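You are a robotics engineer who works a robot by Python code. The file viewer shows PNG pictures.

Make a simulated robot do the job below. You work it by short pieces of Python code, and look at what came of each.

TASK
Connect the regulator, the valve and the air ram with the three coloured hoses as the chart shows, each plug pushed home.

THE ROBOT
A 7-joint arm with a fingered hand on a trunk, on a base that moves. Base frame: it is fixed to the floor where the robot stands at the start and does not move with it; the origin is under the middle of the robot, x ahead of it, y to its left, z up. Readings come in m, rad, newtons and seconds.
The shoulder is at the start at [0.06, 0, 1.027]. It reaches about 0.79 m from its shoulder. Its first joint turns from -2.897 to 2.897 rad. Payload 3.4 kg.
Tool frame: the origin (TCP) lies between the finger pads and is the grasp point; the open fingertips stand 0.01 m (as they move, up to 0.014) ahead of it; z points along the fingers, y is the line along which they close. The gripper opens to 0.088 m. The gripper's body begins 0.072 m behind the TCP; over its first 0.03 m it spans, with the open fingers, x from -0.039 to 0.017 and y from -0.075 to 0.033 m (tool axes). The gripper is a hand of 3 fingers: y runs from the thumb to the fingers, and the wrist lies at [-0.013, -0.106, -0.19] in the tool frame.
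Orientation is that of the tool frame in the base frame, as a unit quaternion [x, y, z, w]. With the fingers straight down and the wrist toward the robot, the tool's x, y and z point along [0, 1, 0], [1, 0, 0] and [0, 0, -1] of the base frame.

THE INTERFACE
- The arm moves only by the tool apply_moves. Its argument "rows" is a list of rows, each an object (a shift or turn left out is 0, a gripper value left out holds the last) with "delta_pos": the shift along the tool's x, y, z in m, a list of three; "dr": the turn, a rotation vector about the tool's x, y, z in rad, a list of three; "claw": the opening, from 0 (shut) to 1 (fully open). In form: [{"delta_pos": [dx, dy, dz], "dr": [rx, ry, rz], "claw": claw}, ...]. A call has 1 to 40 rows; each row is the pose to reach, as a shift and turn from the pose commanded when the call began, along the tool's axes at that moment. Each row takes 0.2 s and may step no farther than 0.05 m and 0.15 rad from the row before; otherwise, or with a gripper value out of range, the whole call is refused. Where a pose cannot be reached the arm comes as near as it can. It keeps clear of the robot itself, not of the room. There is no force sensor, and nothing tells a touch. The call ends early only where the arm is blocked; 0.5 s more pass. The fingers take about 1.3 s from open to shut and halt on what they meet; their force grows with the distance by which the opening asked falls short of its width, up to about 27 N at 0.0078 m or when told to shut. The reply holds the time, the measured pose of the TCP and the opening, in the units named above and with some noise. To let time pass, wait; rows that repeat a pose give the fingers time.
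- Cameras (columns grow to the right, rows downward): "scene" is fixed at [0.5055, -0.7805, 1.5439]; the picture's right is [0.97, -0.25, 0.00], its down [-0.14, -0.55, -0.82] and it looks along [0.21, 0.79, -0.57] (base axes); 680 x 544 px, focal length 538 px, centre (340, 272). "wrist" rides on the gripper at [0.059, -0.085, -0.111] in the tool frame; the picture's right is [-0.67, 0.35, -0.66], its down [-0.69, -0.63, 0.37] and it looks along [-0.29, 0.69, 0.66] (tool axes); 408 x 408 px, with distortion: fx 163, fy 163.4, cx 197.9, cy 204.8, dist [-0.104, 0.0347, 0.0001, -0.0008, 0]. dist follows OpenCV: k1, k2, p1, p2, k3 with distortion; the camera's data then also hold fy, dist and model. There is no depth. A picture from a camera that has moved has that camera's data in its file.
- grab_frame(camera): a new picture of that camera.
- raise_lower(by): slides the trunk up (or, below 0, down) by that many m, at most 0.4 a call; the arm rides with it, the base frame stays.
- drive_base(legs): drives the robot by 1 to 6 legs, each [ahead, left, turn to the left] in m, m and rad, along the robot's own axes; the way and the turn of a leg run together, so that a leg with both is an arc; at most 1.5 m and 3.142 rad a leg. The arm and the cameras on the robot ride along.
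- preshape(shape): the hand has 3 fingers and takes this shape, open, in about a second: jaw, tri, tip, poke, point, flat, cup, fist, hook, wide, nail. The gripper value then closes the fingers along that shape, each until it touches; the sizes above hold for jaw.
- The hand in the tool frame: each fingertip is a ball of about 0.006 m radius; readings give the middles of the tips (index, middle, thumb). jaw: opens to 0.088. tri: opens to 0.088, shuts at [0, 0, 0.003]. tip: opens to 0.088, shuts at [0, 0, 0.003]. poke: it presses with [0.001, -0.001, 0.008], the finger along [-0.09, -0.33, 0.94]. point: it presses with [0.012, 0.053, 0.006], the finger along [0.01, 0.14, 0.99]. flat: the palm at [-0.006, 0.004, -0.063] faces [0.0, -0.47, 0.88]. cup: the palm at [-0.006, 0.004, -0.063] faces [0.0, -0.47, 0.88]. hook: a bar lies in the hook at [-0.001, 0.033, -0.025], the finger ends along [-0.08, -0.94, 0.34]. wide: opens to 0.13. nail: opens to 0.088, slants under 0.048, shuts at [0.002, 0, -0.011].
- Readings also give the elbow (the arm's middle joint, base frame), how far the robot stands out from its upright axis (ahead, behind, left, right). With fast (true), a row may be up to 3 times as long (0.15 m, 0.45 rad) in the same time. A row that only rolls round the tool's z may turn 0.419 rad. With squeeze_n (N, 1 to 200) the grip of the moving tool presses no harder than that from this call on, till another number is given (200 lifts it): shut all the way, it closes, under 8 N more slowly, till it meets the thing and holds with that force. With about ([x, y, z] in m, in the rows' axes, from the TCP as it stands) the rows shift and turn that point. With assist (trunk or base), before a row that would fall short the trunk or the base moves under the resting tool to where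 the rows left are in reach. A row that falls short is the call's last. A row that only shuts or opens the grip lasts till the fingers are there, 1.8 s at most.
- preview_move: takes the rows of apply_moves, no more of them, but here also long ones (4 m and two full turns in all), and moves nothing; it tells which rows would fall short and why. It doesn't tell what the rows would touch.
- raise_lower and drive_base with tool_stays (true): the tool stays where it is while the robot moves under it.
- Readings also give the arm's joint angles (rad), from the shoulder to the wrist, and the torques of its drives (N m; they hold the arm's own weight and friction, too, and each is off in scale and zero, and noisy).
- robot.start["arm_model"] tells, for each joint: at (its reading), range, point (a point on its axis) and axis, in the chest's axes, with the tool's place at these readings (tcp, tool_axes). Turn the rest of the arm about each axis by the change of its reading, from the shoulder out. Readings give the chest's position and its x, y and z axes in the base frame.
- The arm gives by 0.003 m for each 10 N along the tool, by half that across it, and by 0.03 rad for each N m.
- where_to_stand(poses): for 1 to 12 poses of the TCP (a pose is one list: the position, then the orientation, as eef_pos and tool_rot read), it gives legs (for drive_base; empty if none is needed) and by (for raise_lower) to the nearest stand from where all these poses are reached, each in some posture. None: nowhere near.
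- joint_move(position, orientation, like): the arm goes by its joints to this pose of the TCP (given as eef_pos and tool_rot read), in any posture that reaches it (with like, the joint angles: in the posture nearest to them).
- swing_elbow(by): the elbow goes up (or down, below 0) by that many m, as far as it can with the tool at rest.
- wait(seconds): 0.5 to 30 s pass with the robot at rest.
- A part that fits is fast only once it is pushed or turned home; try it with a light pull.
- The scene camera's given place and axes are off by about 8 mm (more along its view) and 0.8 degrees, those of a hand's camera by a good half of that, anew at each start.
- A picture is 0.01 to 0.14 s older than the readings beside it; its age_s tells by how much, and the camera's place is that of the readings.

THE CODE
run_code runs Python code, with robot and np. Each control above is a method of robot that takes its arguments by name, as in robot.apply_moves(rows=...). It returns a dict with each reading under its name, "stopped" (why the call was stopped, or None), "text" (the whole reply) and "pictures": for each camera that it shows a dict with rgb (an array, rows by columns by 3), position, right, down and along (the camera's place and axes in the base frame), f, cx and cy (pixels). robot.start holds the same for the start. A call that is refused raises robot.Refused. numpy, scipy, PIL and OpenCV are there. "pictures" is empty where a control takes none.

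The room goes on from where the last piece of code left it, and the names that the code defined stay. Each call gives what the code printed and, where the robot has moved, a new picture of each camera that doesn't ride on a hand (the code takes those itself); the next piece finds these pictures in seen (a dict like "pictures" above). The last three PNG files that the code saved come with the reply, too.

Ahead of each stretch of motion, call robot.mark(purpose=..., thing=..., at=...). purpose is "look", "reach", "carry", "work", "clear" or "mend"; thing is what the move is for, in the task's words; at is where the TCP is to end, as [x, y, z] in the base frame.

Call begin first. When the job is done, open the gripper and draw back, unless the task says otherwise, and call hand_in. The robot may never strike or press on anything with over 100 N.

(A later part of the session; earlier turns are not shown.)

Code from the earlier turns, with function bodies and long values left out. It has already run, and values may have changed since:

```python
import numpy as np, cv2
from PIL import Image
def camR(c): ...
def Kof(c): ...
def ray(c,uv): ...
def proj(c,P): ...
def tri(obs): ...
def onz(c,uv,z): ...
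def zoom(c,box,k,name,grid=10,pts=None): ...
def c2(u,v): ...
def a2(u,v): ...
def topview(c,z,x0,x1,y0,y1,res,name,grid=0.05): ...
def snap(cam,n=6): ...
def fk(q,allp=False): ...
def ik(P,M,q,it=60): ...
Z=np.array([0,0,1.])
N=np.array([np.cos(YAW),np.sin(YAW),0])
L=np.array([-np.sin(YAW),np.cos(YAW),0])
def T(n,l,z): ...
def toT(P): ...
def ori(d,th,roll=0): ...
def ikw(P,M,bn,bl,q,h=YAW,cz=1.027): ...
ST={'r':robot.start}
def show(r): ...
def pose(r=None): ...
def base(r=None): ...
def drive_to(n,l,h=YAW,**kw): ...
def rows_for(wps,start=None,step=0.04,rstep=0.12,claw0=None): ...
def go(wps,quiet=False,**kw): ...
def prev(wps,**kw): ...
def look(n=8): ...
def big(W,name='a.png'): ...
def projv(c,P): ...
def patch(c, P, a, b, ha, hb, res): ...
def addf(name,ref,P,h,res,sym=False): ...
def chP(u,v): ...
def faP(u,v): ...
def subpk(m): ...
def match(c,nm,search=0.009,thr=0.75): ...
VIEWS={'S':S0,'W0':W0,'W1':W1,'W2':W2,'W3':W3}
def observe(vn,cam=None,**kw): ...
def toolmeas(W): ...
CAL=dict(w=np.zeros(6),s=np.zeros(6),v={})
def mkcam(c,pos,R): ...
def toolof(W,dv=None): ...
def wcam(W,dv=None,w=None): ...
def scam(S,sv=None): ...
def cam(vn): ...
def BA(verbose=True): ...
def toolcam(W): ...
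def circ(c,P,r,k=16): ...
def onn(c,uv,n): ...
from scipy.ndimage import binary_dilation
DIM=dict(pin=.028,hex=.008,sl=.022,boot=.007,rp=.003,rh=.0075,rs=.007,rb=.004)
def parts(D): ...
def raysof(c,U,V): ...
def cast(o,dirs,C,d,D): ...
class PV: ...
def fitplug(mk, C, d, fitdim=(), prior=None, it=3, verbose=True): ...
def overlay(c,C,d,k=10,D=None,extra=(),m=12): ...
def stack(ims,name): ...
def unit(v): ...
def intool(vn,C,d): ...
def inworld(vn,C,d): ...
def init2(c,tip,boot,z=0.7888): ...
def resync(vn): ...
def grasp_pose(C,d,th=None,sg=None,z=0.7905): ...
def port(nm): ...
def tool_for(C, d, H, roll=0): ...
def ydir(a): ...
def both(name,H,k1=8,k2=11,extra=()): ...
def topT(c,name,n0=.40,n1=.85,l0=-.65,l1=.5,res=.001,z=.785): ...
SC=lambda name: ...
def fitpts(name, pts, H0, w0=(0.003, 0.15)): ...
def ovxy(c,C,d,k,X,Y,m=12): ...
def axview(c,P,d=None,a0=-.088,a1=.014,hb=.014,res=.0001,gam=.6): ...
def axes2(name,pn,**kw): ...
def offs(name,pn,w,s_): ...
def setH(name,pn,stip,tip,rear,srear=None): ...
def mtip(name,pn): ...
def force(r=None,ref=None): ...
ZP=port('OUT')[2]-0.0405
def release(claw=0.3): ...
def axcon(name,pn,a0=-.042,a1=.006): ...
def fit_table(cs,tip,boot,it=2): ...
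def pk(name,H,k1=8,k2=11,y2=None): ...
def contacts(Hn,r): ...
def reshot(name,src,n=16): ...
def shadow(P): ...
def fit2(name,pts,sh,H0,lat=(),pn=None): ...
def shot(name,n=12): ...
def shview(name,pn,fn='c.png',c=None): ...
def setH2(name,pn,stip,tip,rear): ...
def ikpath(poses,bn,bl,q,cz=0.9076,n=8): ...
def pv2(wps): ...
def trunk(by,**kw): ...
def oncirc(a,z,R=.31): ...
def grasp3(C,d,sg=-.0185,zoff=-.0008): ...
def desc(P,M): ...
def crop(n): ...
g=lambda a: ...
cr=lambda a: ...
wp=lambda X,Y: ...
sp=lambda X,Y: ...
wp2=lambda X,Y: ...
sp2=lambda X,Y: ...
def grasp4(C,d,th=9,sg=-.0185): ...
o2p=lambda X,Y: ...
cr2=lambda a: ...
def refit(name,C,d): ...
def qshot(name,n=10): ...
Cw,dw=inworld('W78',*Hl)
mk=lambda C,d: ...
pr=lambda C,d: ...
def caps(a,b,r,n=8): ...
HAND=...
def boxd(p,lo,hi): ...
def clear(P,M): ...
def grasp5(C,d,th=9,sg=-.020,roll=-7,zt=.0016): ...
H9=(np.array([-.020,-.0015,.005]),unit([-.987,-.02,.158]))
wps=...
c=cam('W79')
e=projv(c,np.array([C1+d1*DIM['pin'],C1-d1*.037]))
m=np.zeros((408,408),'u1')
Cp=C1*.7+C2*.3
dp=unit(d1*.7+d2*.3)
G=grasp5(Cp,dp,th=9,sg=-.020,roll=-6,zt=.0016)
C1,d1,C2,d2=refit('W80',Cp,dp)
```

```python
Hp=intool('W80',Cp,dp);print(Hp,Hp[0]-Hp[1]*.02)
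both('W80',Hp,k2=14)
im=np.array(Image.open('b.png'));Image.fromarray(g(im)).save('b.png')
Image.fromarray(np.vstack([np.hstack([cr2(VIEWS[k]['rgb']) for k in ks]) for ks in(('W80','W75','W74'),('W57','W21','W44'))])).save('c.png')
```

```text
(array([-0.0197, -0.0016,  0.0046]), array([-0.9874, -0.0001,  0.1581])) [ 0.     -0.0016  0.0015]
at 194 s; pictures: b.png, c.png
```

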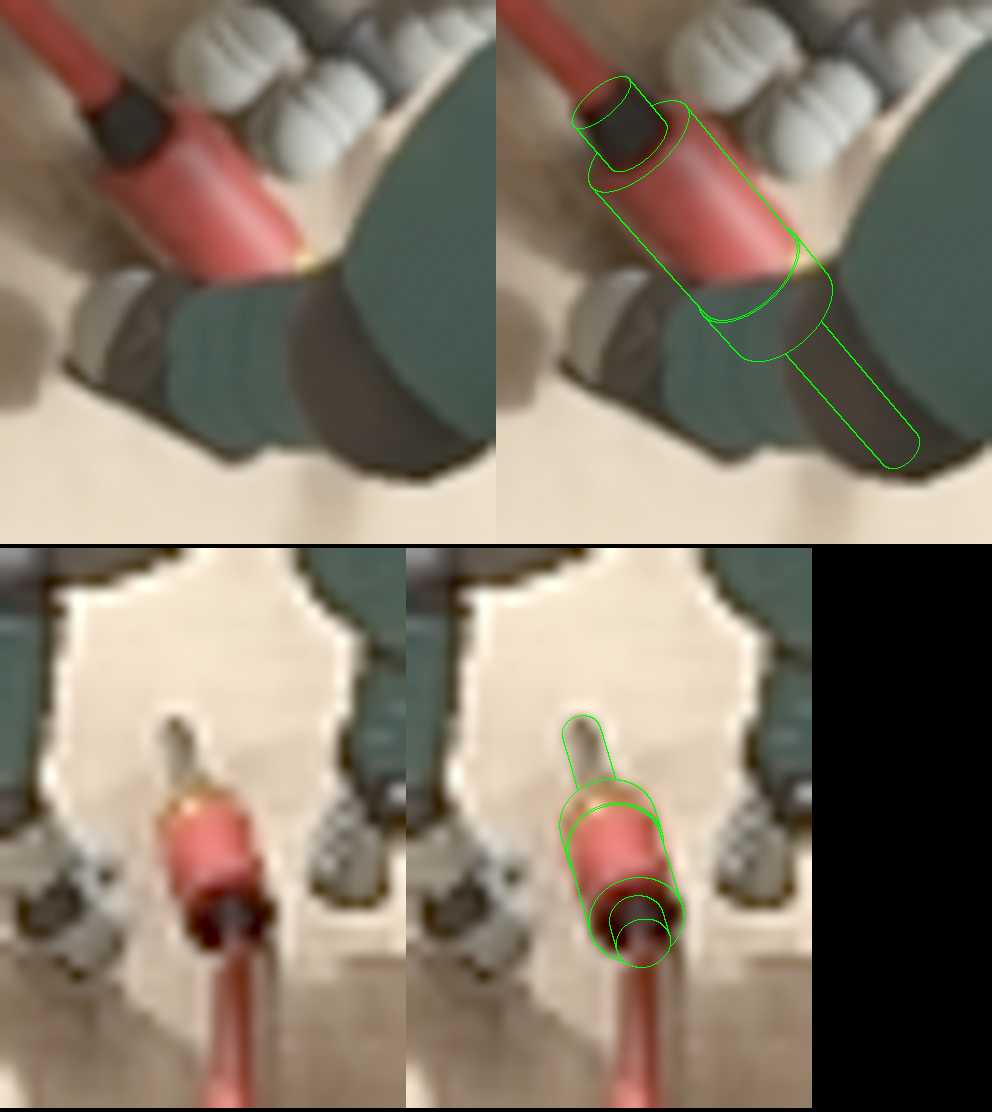

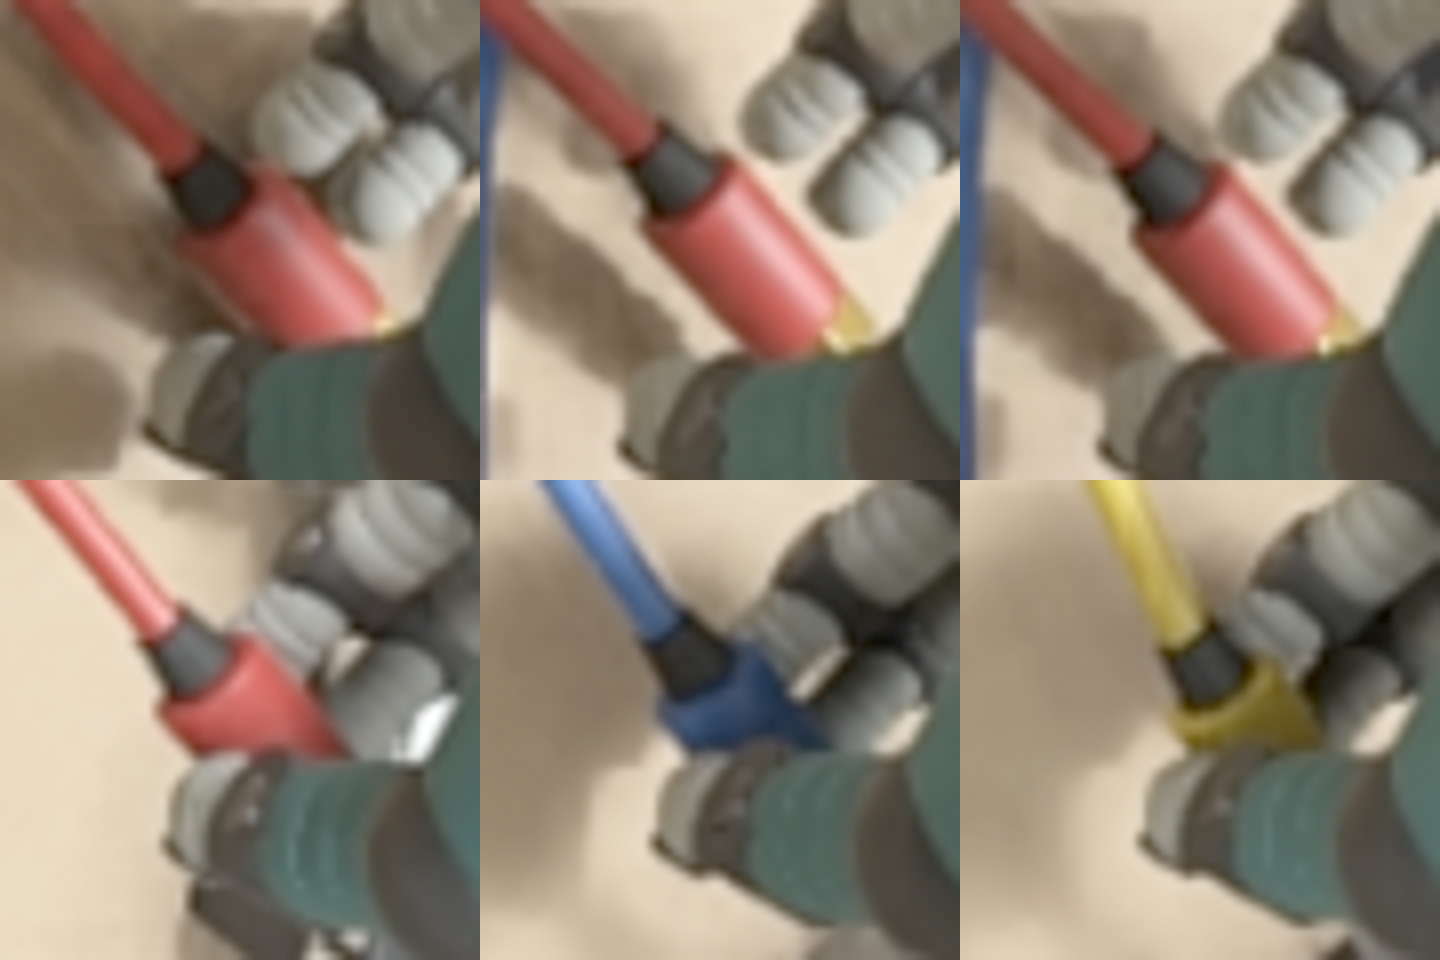

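```python
go([ST['cmd']+(0.0,)],squeeze_n=24)
W=qshot('W81')
both('W81',Hp,k2=14)
im=np.array(Image.open('b.png'));Image.fromarray(g(im)).save('b.png')
Image.fromarray(np.vstack([np.hstack([cr2(VIEWS[k]['rgb']) for k in ks]) for ks in(('W81','W76','W67'),('W57','W21','W44'))])).save('c.png')
```

```text
t 195.9 stop None TCP(T) [ 0.7218 -0.2787  0.7953] gap 0.009 q [ 0.13  1.45  0.33  0.23 -0.13  1.99 -2.62] base [0.2536, -0.1681, 0.38]
  err(T) mm [ 1.0669 -0.4825  0.1346] rot [ 0.0016 -0.001   0.0006] rows 1
 drift 7
W81 1 ['lOUT']
 off mm [-0.3326  0.1856 -0.121 ] tips [[0.0057, 0.0091, 0.003], [-0.0088, 0.0099, 0.0027], [0.0006, -0.0102, 0.0021]]
at 196 s; pictures: scene, b.png, c.png
```

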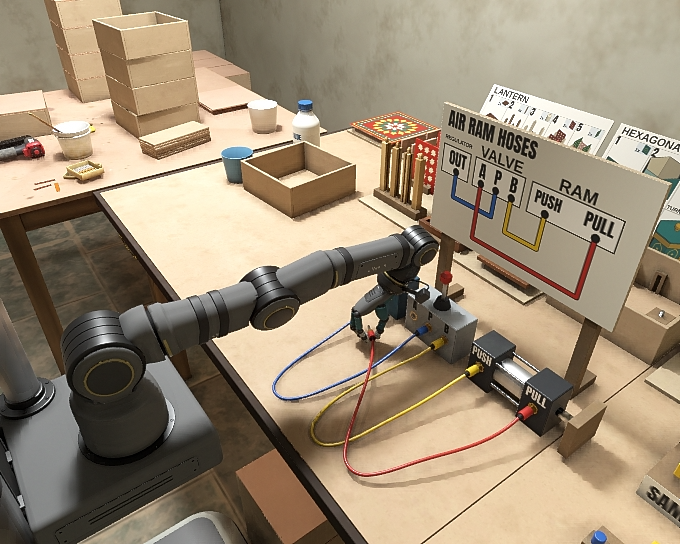

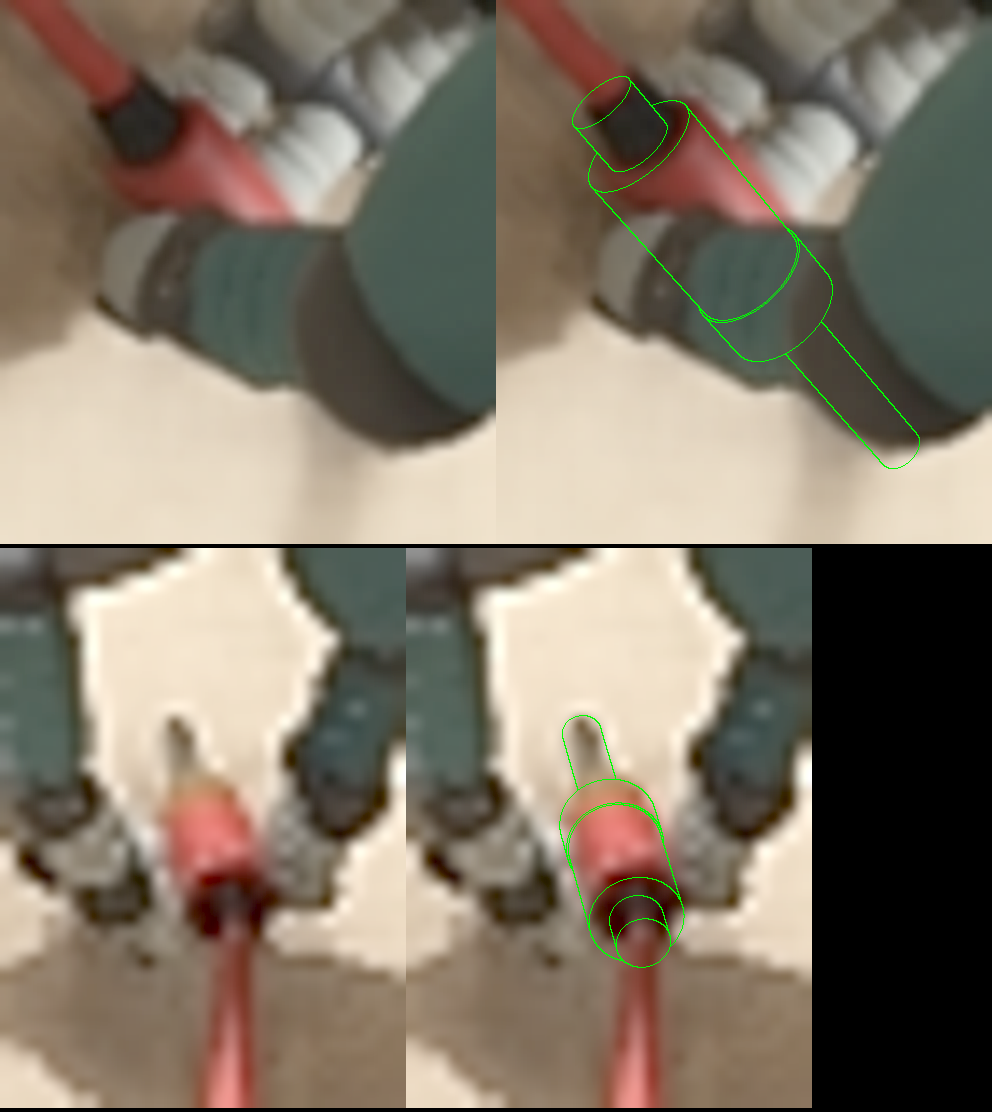

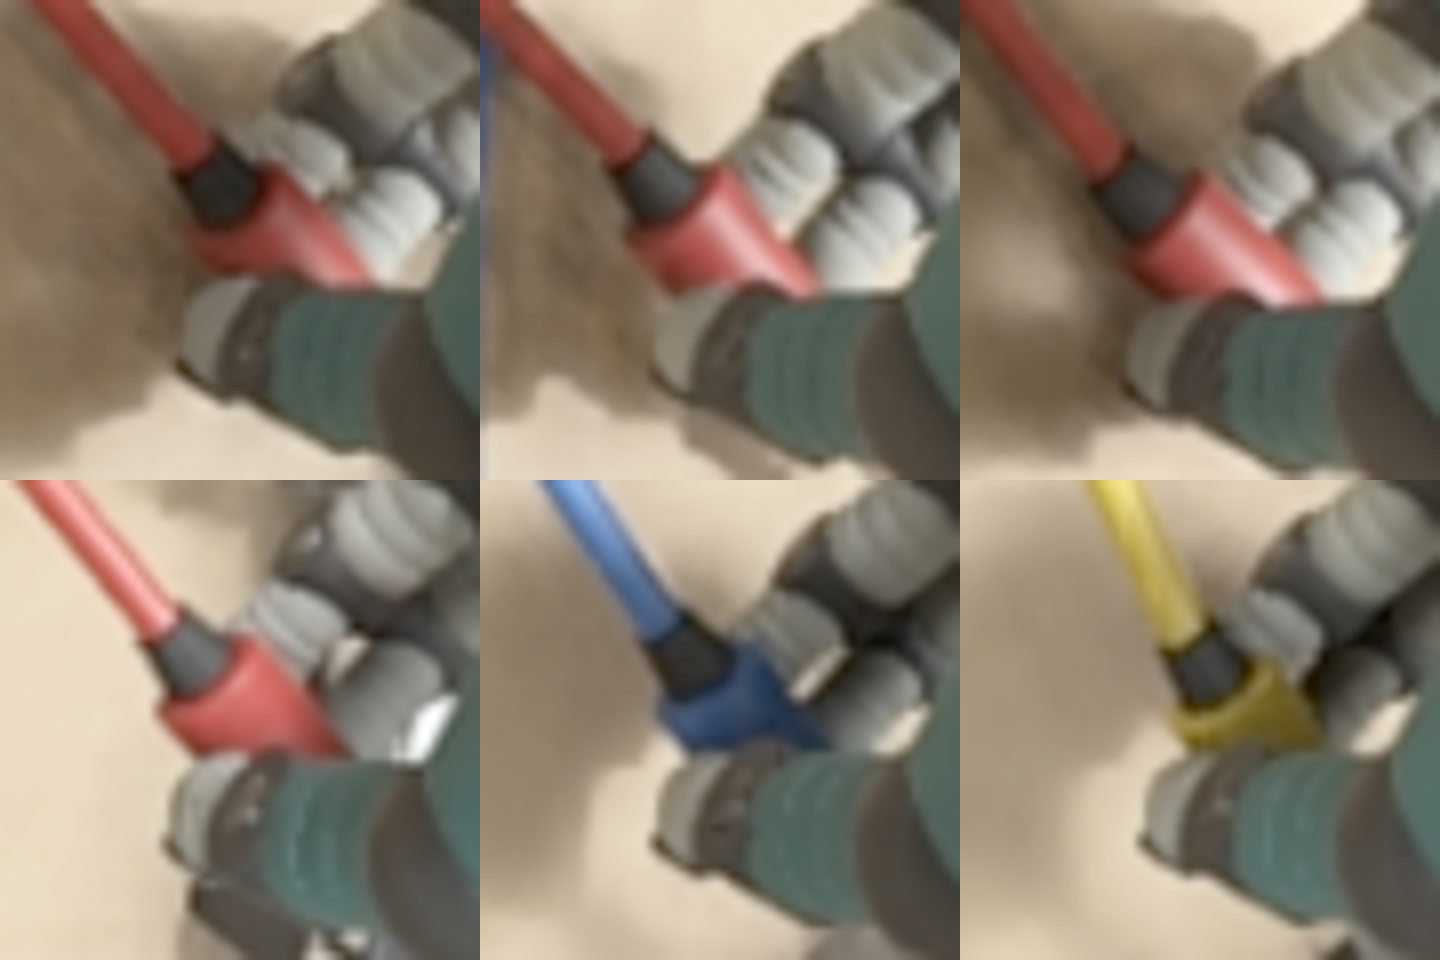

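```python
P0,M0=ST['cmd']
go([(P0,M0,.24),(P0-M0[:,2]*.0014+M0[:,0]*-.0004,M0,.24)])
W=shot('W82')
Hp=intool('W82',Cp,dp);print(Hp,Hp[0]-Hp[1]*.02)
both('W82',Hp,k2=14)
im=np.array(Image.open('b.png'));Image.fromarray(g(im)).save('b.png')
Image.fromarray(np.hstack([cr2(VIEWS[k]['rgb']) for k in ('W82','W80','W75')])).save('c.png')
```

```text
t 197.6 stop None TCP(T) [ 0.7226 -0.2782  0.7976] gap 0.021 q [ 0.14  1.44  0.33  0.26 -0.13  1.97 -2.62] base [0.2536, -0.1681, 0.38]
  err(T) mm [ 1.7868 -0.4613  1.0765] rot [ 0.0003 -0.0036  0.0007] rows 2
W82 1 ['lOUT']
 off mm [-0.3668 -0.293   0.3302] rot [ 0.0001 -0.002   0.0008] tips [[0.0051, 0.0172, 0.0041], [-0.0086, 0.0158, 0.0026], [0.0004, -0.0169, 0.0018]] tq [0.28, -13.07, 0.63, -3.79, 0.11, 0.22, 0.02]
(array([-0.0198, -0.0013,  0.0065]), array([-0.9875, -0.0002,  0.1575])) [-0.0001 -0.0013  0.0033]
at 198 s; pictures: scene, b.png, c.png
```

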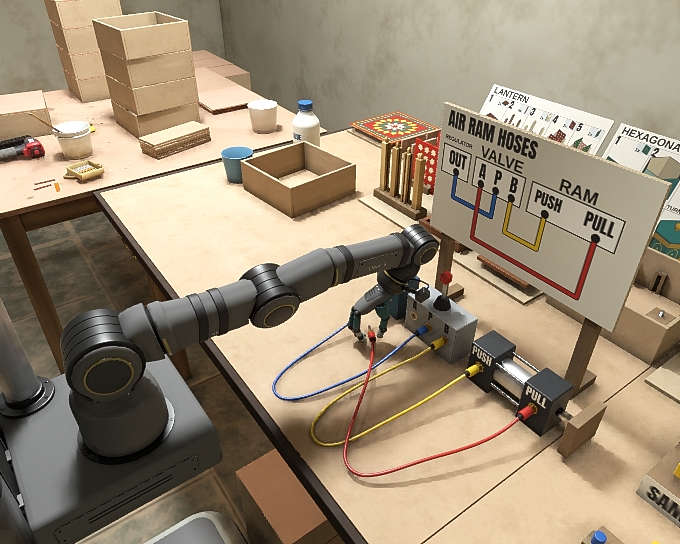

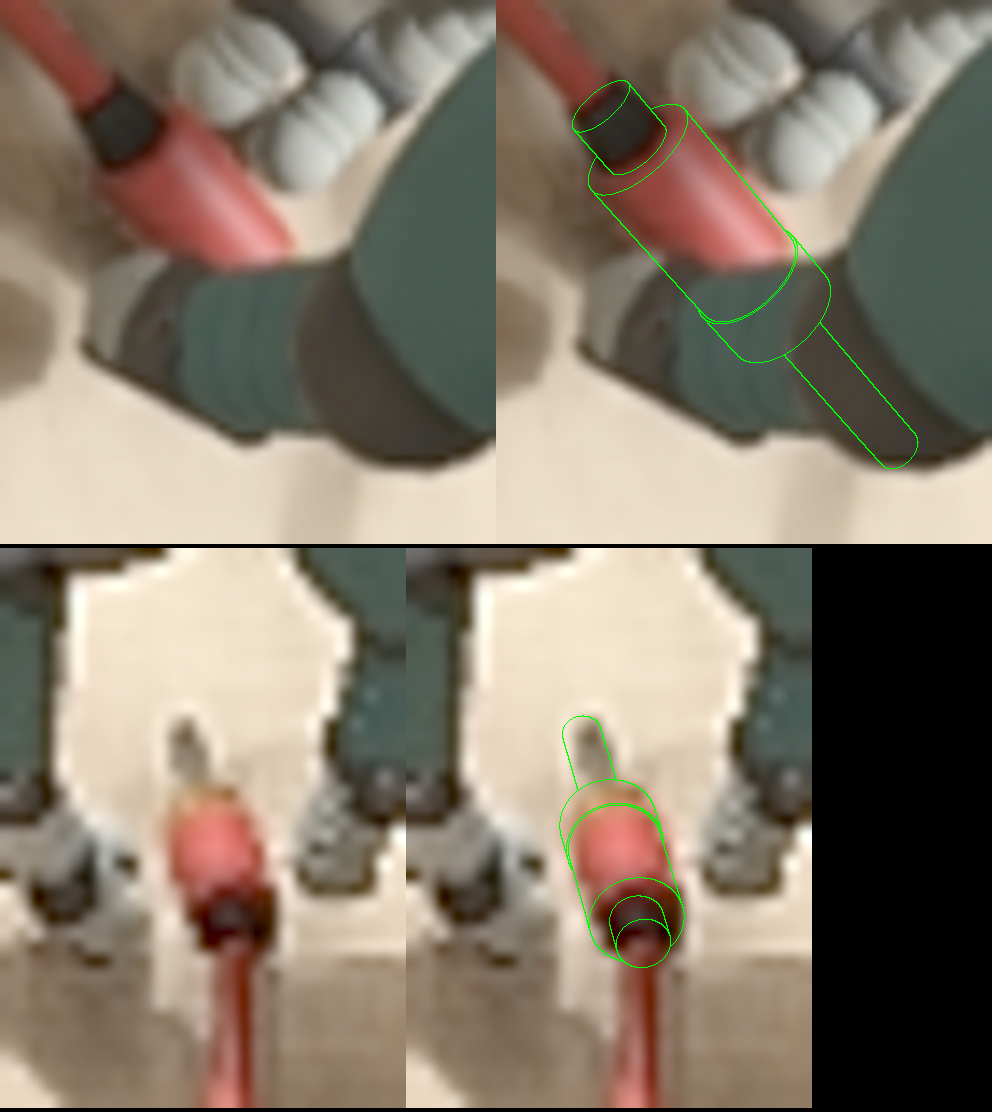

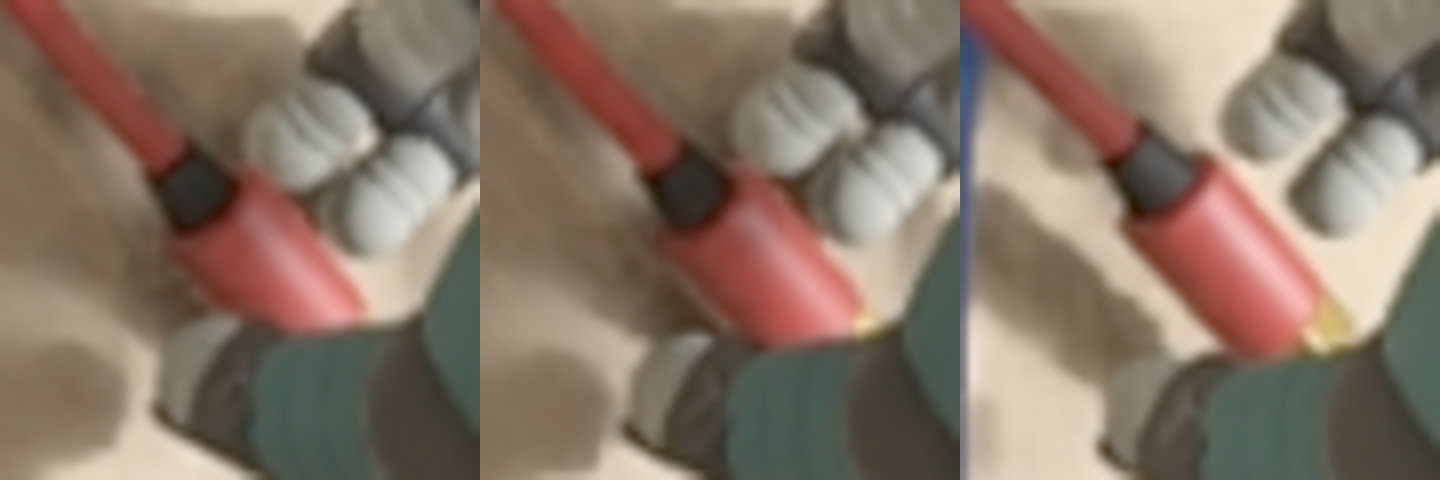

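```python
P0,M0=ST['cmd'];P1=P0+M0[:,2]*.0008
go([(P1,M0,.24),(P1,M0,.24),(P1,M0,0.0)],squeeze_n=24)
W=qshot('W83')
Hp=intool('W83',Cp,dp);print(Hp,Hp[0]-Hp[1]*.02)
both('W83',Hp,k2=14)
im=np.array(Image.open('b.png'));Image.fromarray(g(im)).save('b.png')
Image.fromarray(np.vstack([np.hstack([cr2(VIEWS[k]['rgb']) for k in ks]) for ks in(('W83','W81','W76'),('W57','W21','W40'))])).save('c.png')
```

```text
t 199.2 stop None TCP(T) [ 0.7227 -0.2778  0.7971] gap 0.0066 q [ 0.14  1.44  0.33  0.26 -0.13  1.97 -2.62] base [0.2536, -0.1681, 0.38]
  err(T) mm [1.797  0.0412 1.37  ] rot [ 0.0003 -0.0036  0.0007] rows 3
 drift 9
W83 1 ['lOUT']
 off mm [-0.3782  0.1429  0.5731] tips [[0.0058, 0.0079, 0.0038], [-0.0103, 0.009, 0.0032], [0.0002, -0.0115, 0.0017]]
(array([-0.0195, -0.0015,  0.006 ]), array([-0.9875, -0.0002,  0.1575])) [ 0.0003 -0.0015  0.0028]
at 199 s; pictures: scene, b.png, c.png
```

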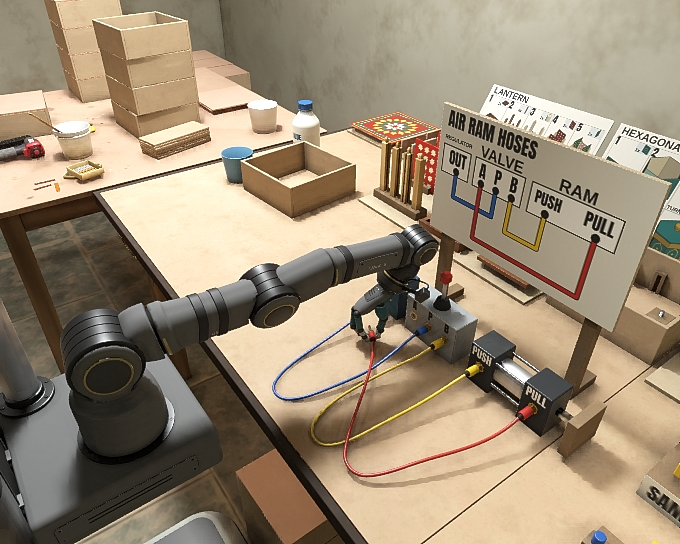

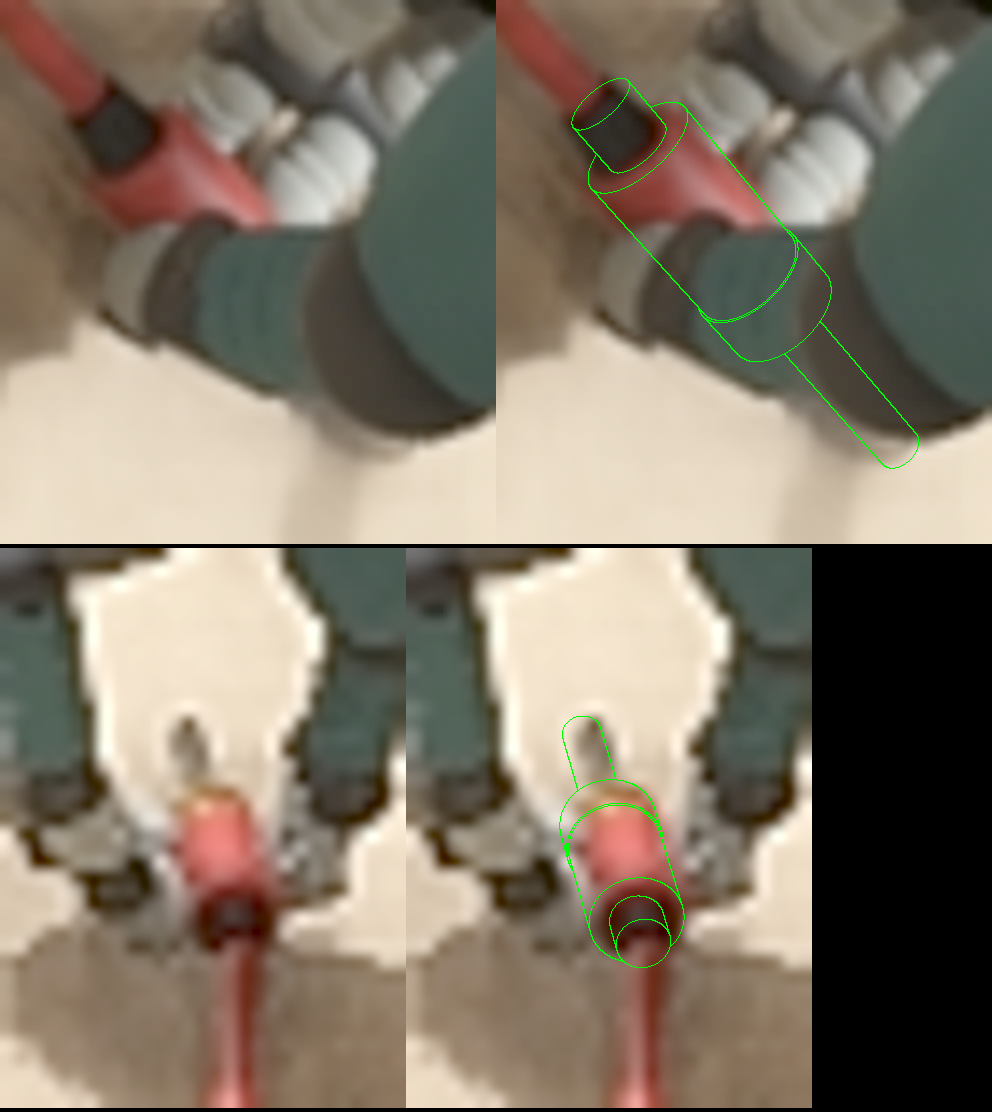

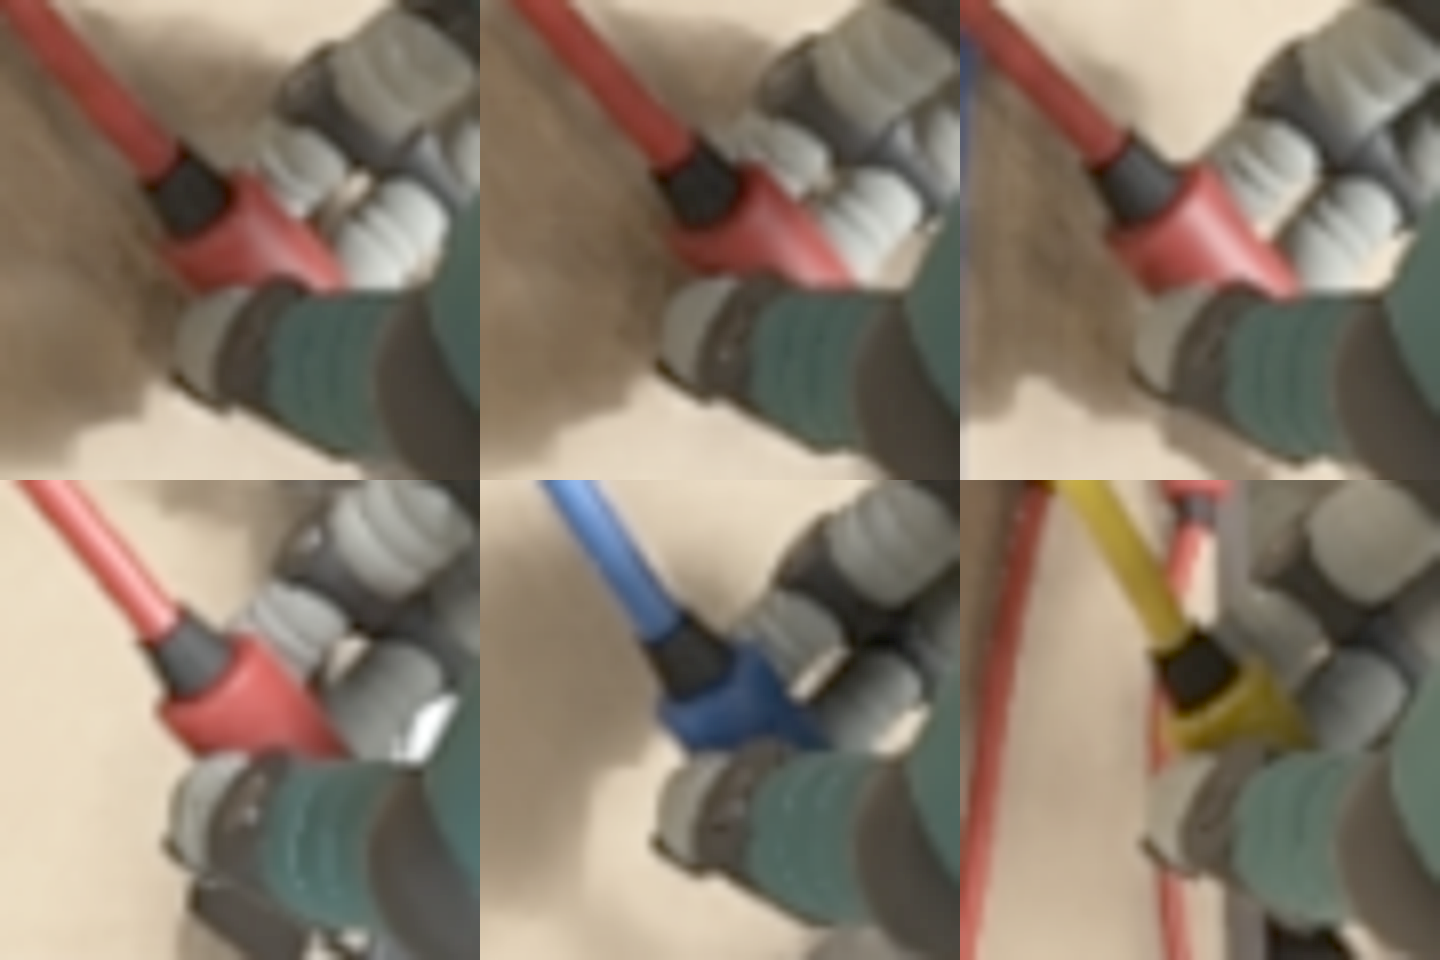

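```python
P0,M0=ST['cmd'];P1=P0+M0[:,2]*.0010
go([(P0,M0,.22),(P1,M0,.22)])
W=shot('W84')
Hp=intool('W84',Cp,dp);print(Hp,Hp[0]-Hp[1]*.02)
def bootc(k):
    a=VIEWS[k]['rgb'][212:236,174:198].astype(float);w=np.clip(45-a[...,0],0,None)
    from scipy.ndimage import label
    lb,n=label(w>8);i=np.argmax([(w*(lb==j)).sum() for j in range(1,n+1)])+1;w=w*binary_dilation(lb==i)
    Y,X=np.mgrid[212:236,174:198];u,v=(w*X).sum()/w.sum(),(w*Y).sum()/w.sum()
    return np.round([u,v,(u-184)*.76-(v-223)*.65,(u-184)*.65+(v-223)*.76],2)
for k in('W80','W82','W84','W81','W83','W76','W67','W21','W55'): print(k,bootc(k))
both('W84',Hp,k2=14)
im=np.array(Image.open('b.png'));Image.fromarray(g(im)).save('b.png')
Image.fromarray(np.hstack([cr2(VIEWS[k]['rgb']) for k in ('W82','W84','W80')])).save('c.png')
```

```text
t 201.6 stop None TCP(T) [ 0.7219 -0.2775  0.7954] gap 0.0206 q [ 0.14  1.42  0.33  0.29 -0.13  1.96 -2.61] base [0.2536, -0.1681, 0.38]
  err(T) mm [1.0001 0.4459 0.6619] rot [ 0.0016 -0.001   0.0006] rows 2
W84 1 ['lOUT']
 off mm [-0.4326  1.3533  0.105 ] rot [ 0.0008 -0.0005  0.0005] tips [[0.0048, 0.0161, 0.0033], [-0.009, 0.0151, 0.0034], [0.0001, -0.0166, 0.002]] tq [-0.22, -12.44, 0.63, -4.24, 0.1, 0.37, 0.02]
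(array([-0.0184, -0.0022,  0.0046]), array([-0.9875, -0.0004,  0.1574])) [ 0.0013 -0.0022  0.0015]
W80 [185.69 223.3    1.08   1.33]
W82 [183.83 223.47  -0.43   0.25]
W84 [183.95 223.15  -0.13   0.08]
W81 [187.21 223.1    2.37   2.16]
W83 [183.16 223.99  -1.28   0.2 ]
W76 [179.69 223.93  -3.88  -2.1 ]
W67 [180.56 224.62  -3.67  -1.01]
W21 [189.02 225.18   2.4    4.91]
W55 [182.71 224.03  -1.65  -0.06]
at 202 s; pictures: scene, b.png, c.png
```

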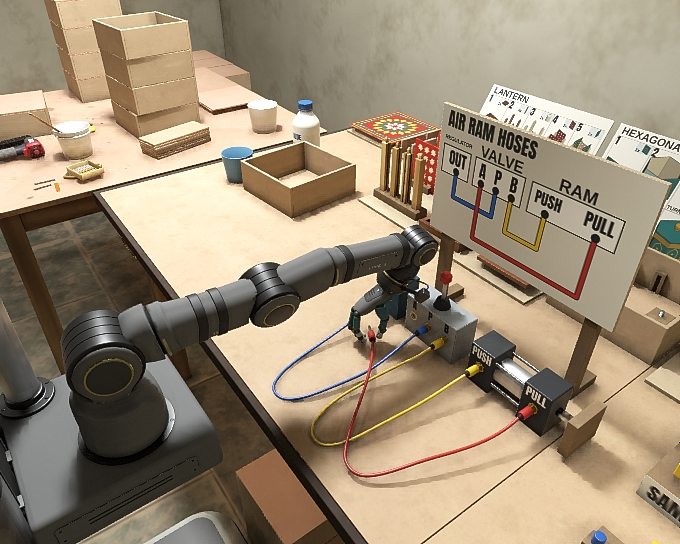

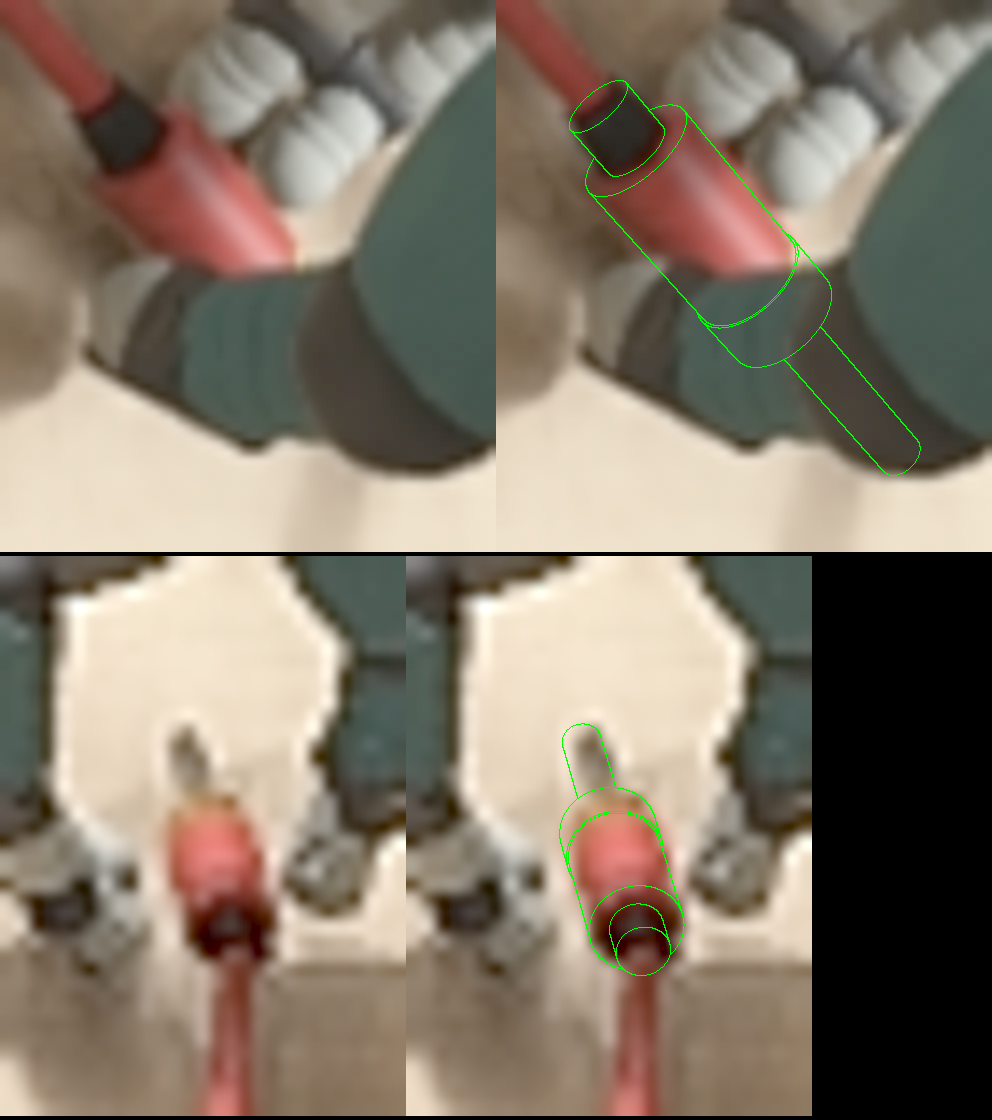

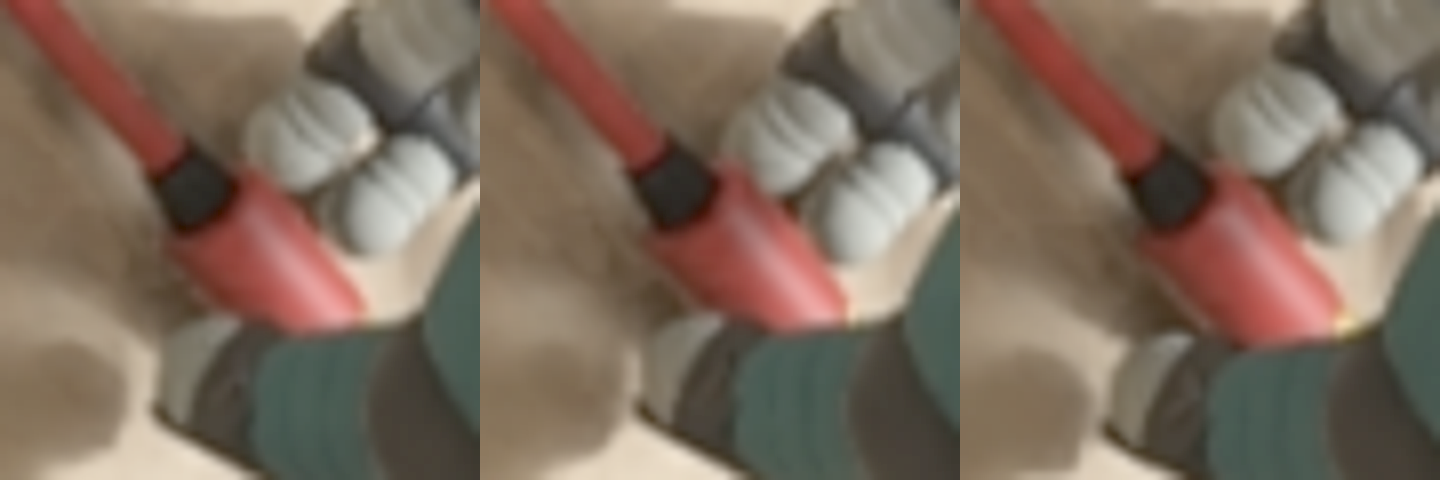

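```python
go([ST['cmd']+(0.0,)],squeeze_n=24)
W=qshot('W85')
print(bootc('W85'))
Hp=intool('W85',Cp,dp)
both('W85',Hp,k2=14)
im=np.array(Image.open('b.png'));Image.fromarray(g(im)).save('b.png')
Image.fromarray(np.vstack([np.hstack([cr2(VIEWS[k]['rgb']) for k in ks]) for ks in(('W85','W81','W83'),('W57','W21','W40'))])).save('c.png')
```

```text
t 202.9 stop None TCP(T) [ 0.7219 -0.2774  0.7952] gap 0.0096 q [ 0.14  1.42  0.33  0.29 -0.13  1.96 -2.61] base [0.2536, -0.1681, 0.38]
  err(T) mm [1.0361 0.5392 0.4619] rot [ 0.0016 -0.001   0.0006] rows 1
 drift 6
W85 1 ['lOUT']
 off mm [-0.4081  1.4423 -0.1028] tips [[0.0051, 0.0086, 0.0027], [-0.0085, 0.0095, 0.0035], [-0.0003, -0.0124, 0.002]]
[184.29 222.43   0.59  -0.24]
at 203 s; pictures: scene, b.png, c.png
```

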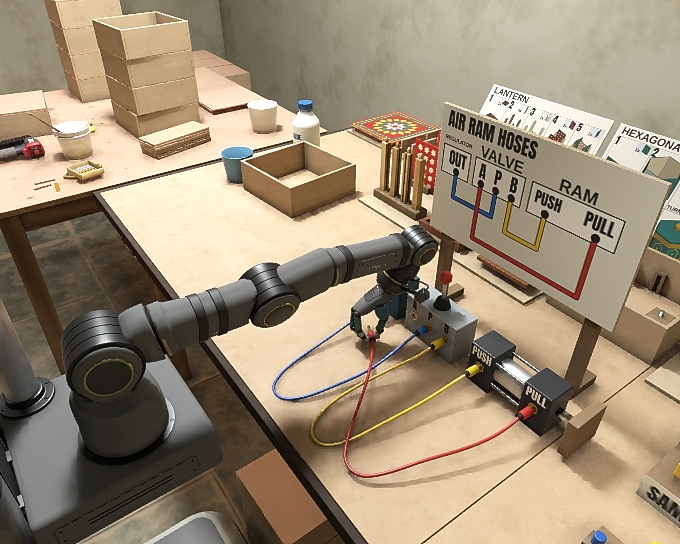

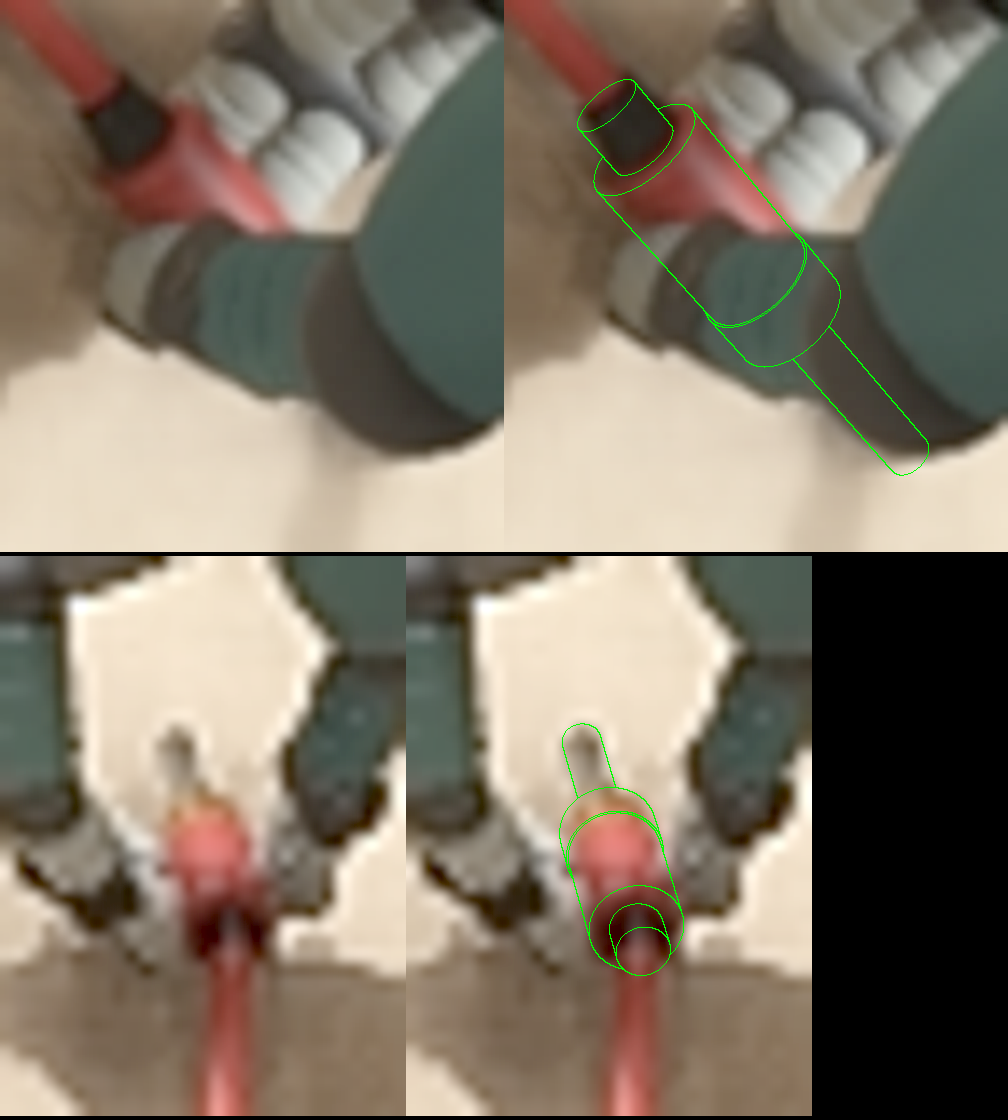

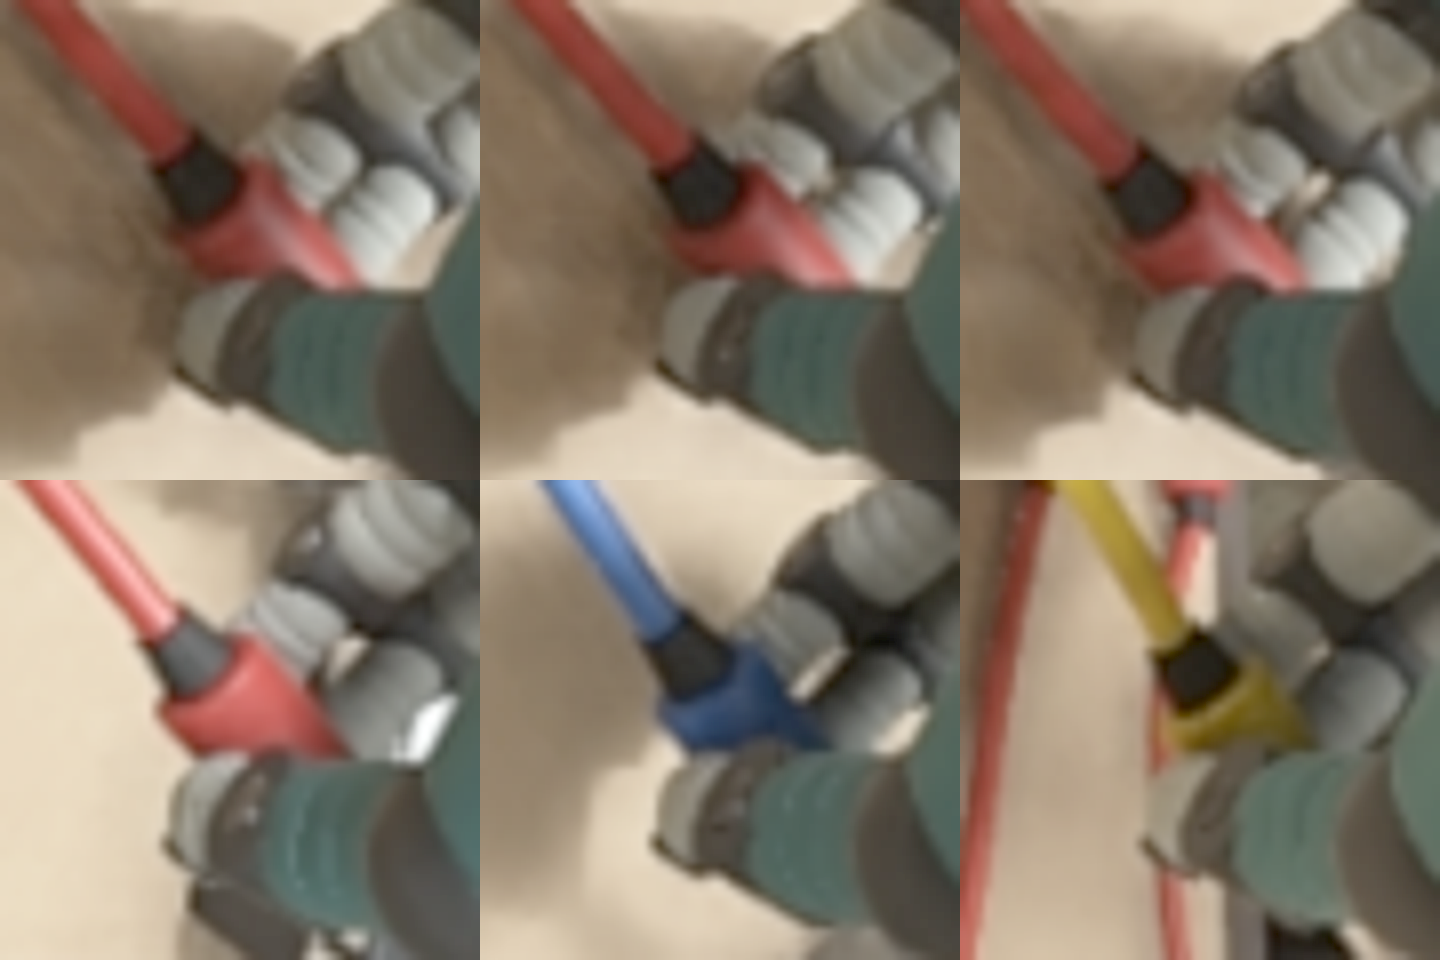

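```python
H=(np.array([-0.0186,-0.0018,0.0043]),unit([-0.9875,0,0.157]))
resync('W85')
s1=tool_for(T(.729,-.276,.802),unit(ydir(51)-Z*.14),H,-9)
s2=tool_for(T(.738,-.290,.826),unit(ydir(34)-Z*.02),H,-20)
pv2([s1,s2]);print(clear(*s1),clear(*s2))
robot.mark(purpose='carry',thing='last red hose plug to A',at=[float(v) for v in tool_for(port('A')-N*.04,N,H,-30)[0]])
go([s1,s2],step=.012,rstep=.08)
W=qshot('W86');print(bootc('W86'),W['r']['joint torques'])
both('W86',H,k2=14)
im=np.array(Image.open('b.png'));Image.fromarray(g(im)).save('b.png')
Image.fromarray(np.hstack([cr2(VIEWS[k]['rgb']) for k in ('W86','W85')])).save('c.png')
```

```text
3 every row is in reach

{'lever': 42, 'knob': 64, 'valve': 48, 'reg': 63, 'Pplug': 33, 'OUTplug': 65, 'table': 13} {'lever': 84, 'knob': 97, 'valve': 61, 'reg': 83, 'Pplug': 42, 'OUTplug': 59, 'table': 33}
t 205.1 stop None TCP(T) [ 0.7235 -0.3011  0.8269] gap 0.0095 q [ 0.39  0.82  0.33  1.23  0.06  1.24 -2.4 ] base [0.2536, -0.1681, 0.38]
  err(T) mm [ 2.4703 -2.285  -0.1113] rot [ 0.004  -0.001   0.0023] rows 8
 drift 2
W86 3 ['A', 'lOUT', 'lA']
 off mm [ 1.6041 -1.5168  0.1784] tips [[0.0051, 0.0086, 0.0027], [-0.0085, 0.0095, 0.0035], [-0.0003, -0.0124, 0.002]]
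[184.07 222.58   0.32  -0.27] [0.37, -11.31, 1.4, -3.88, 0.33, 0.04, 0.07]
at 205 s; pictures: scene, b.png, c.png
```

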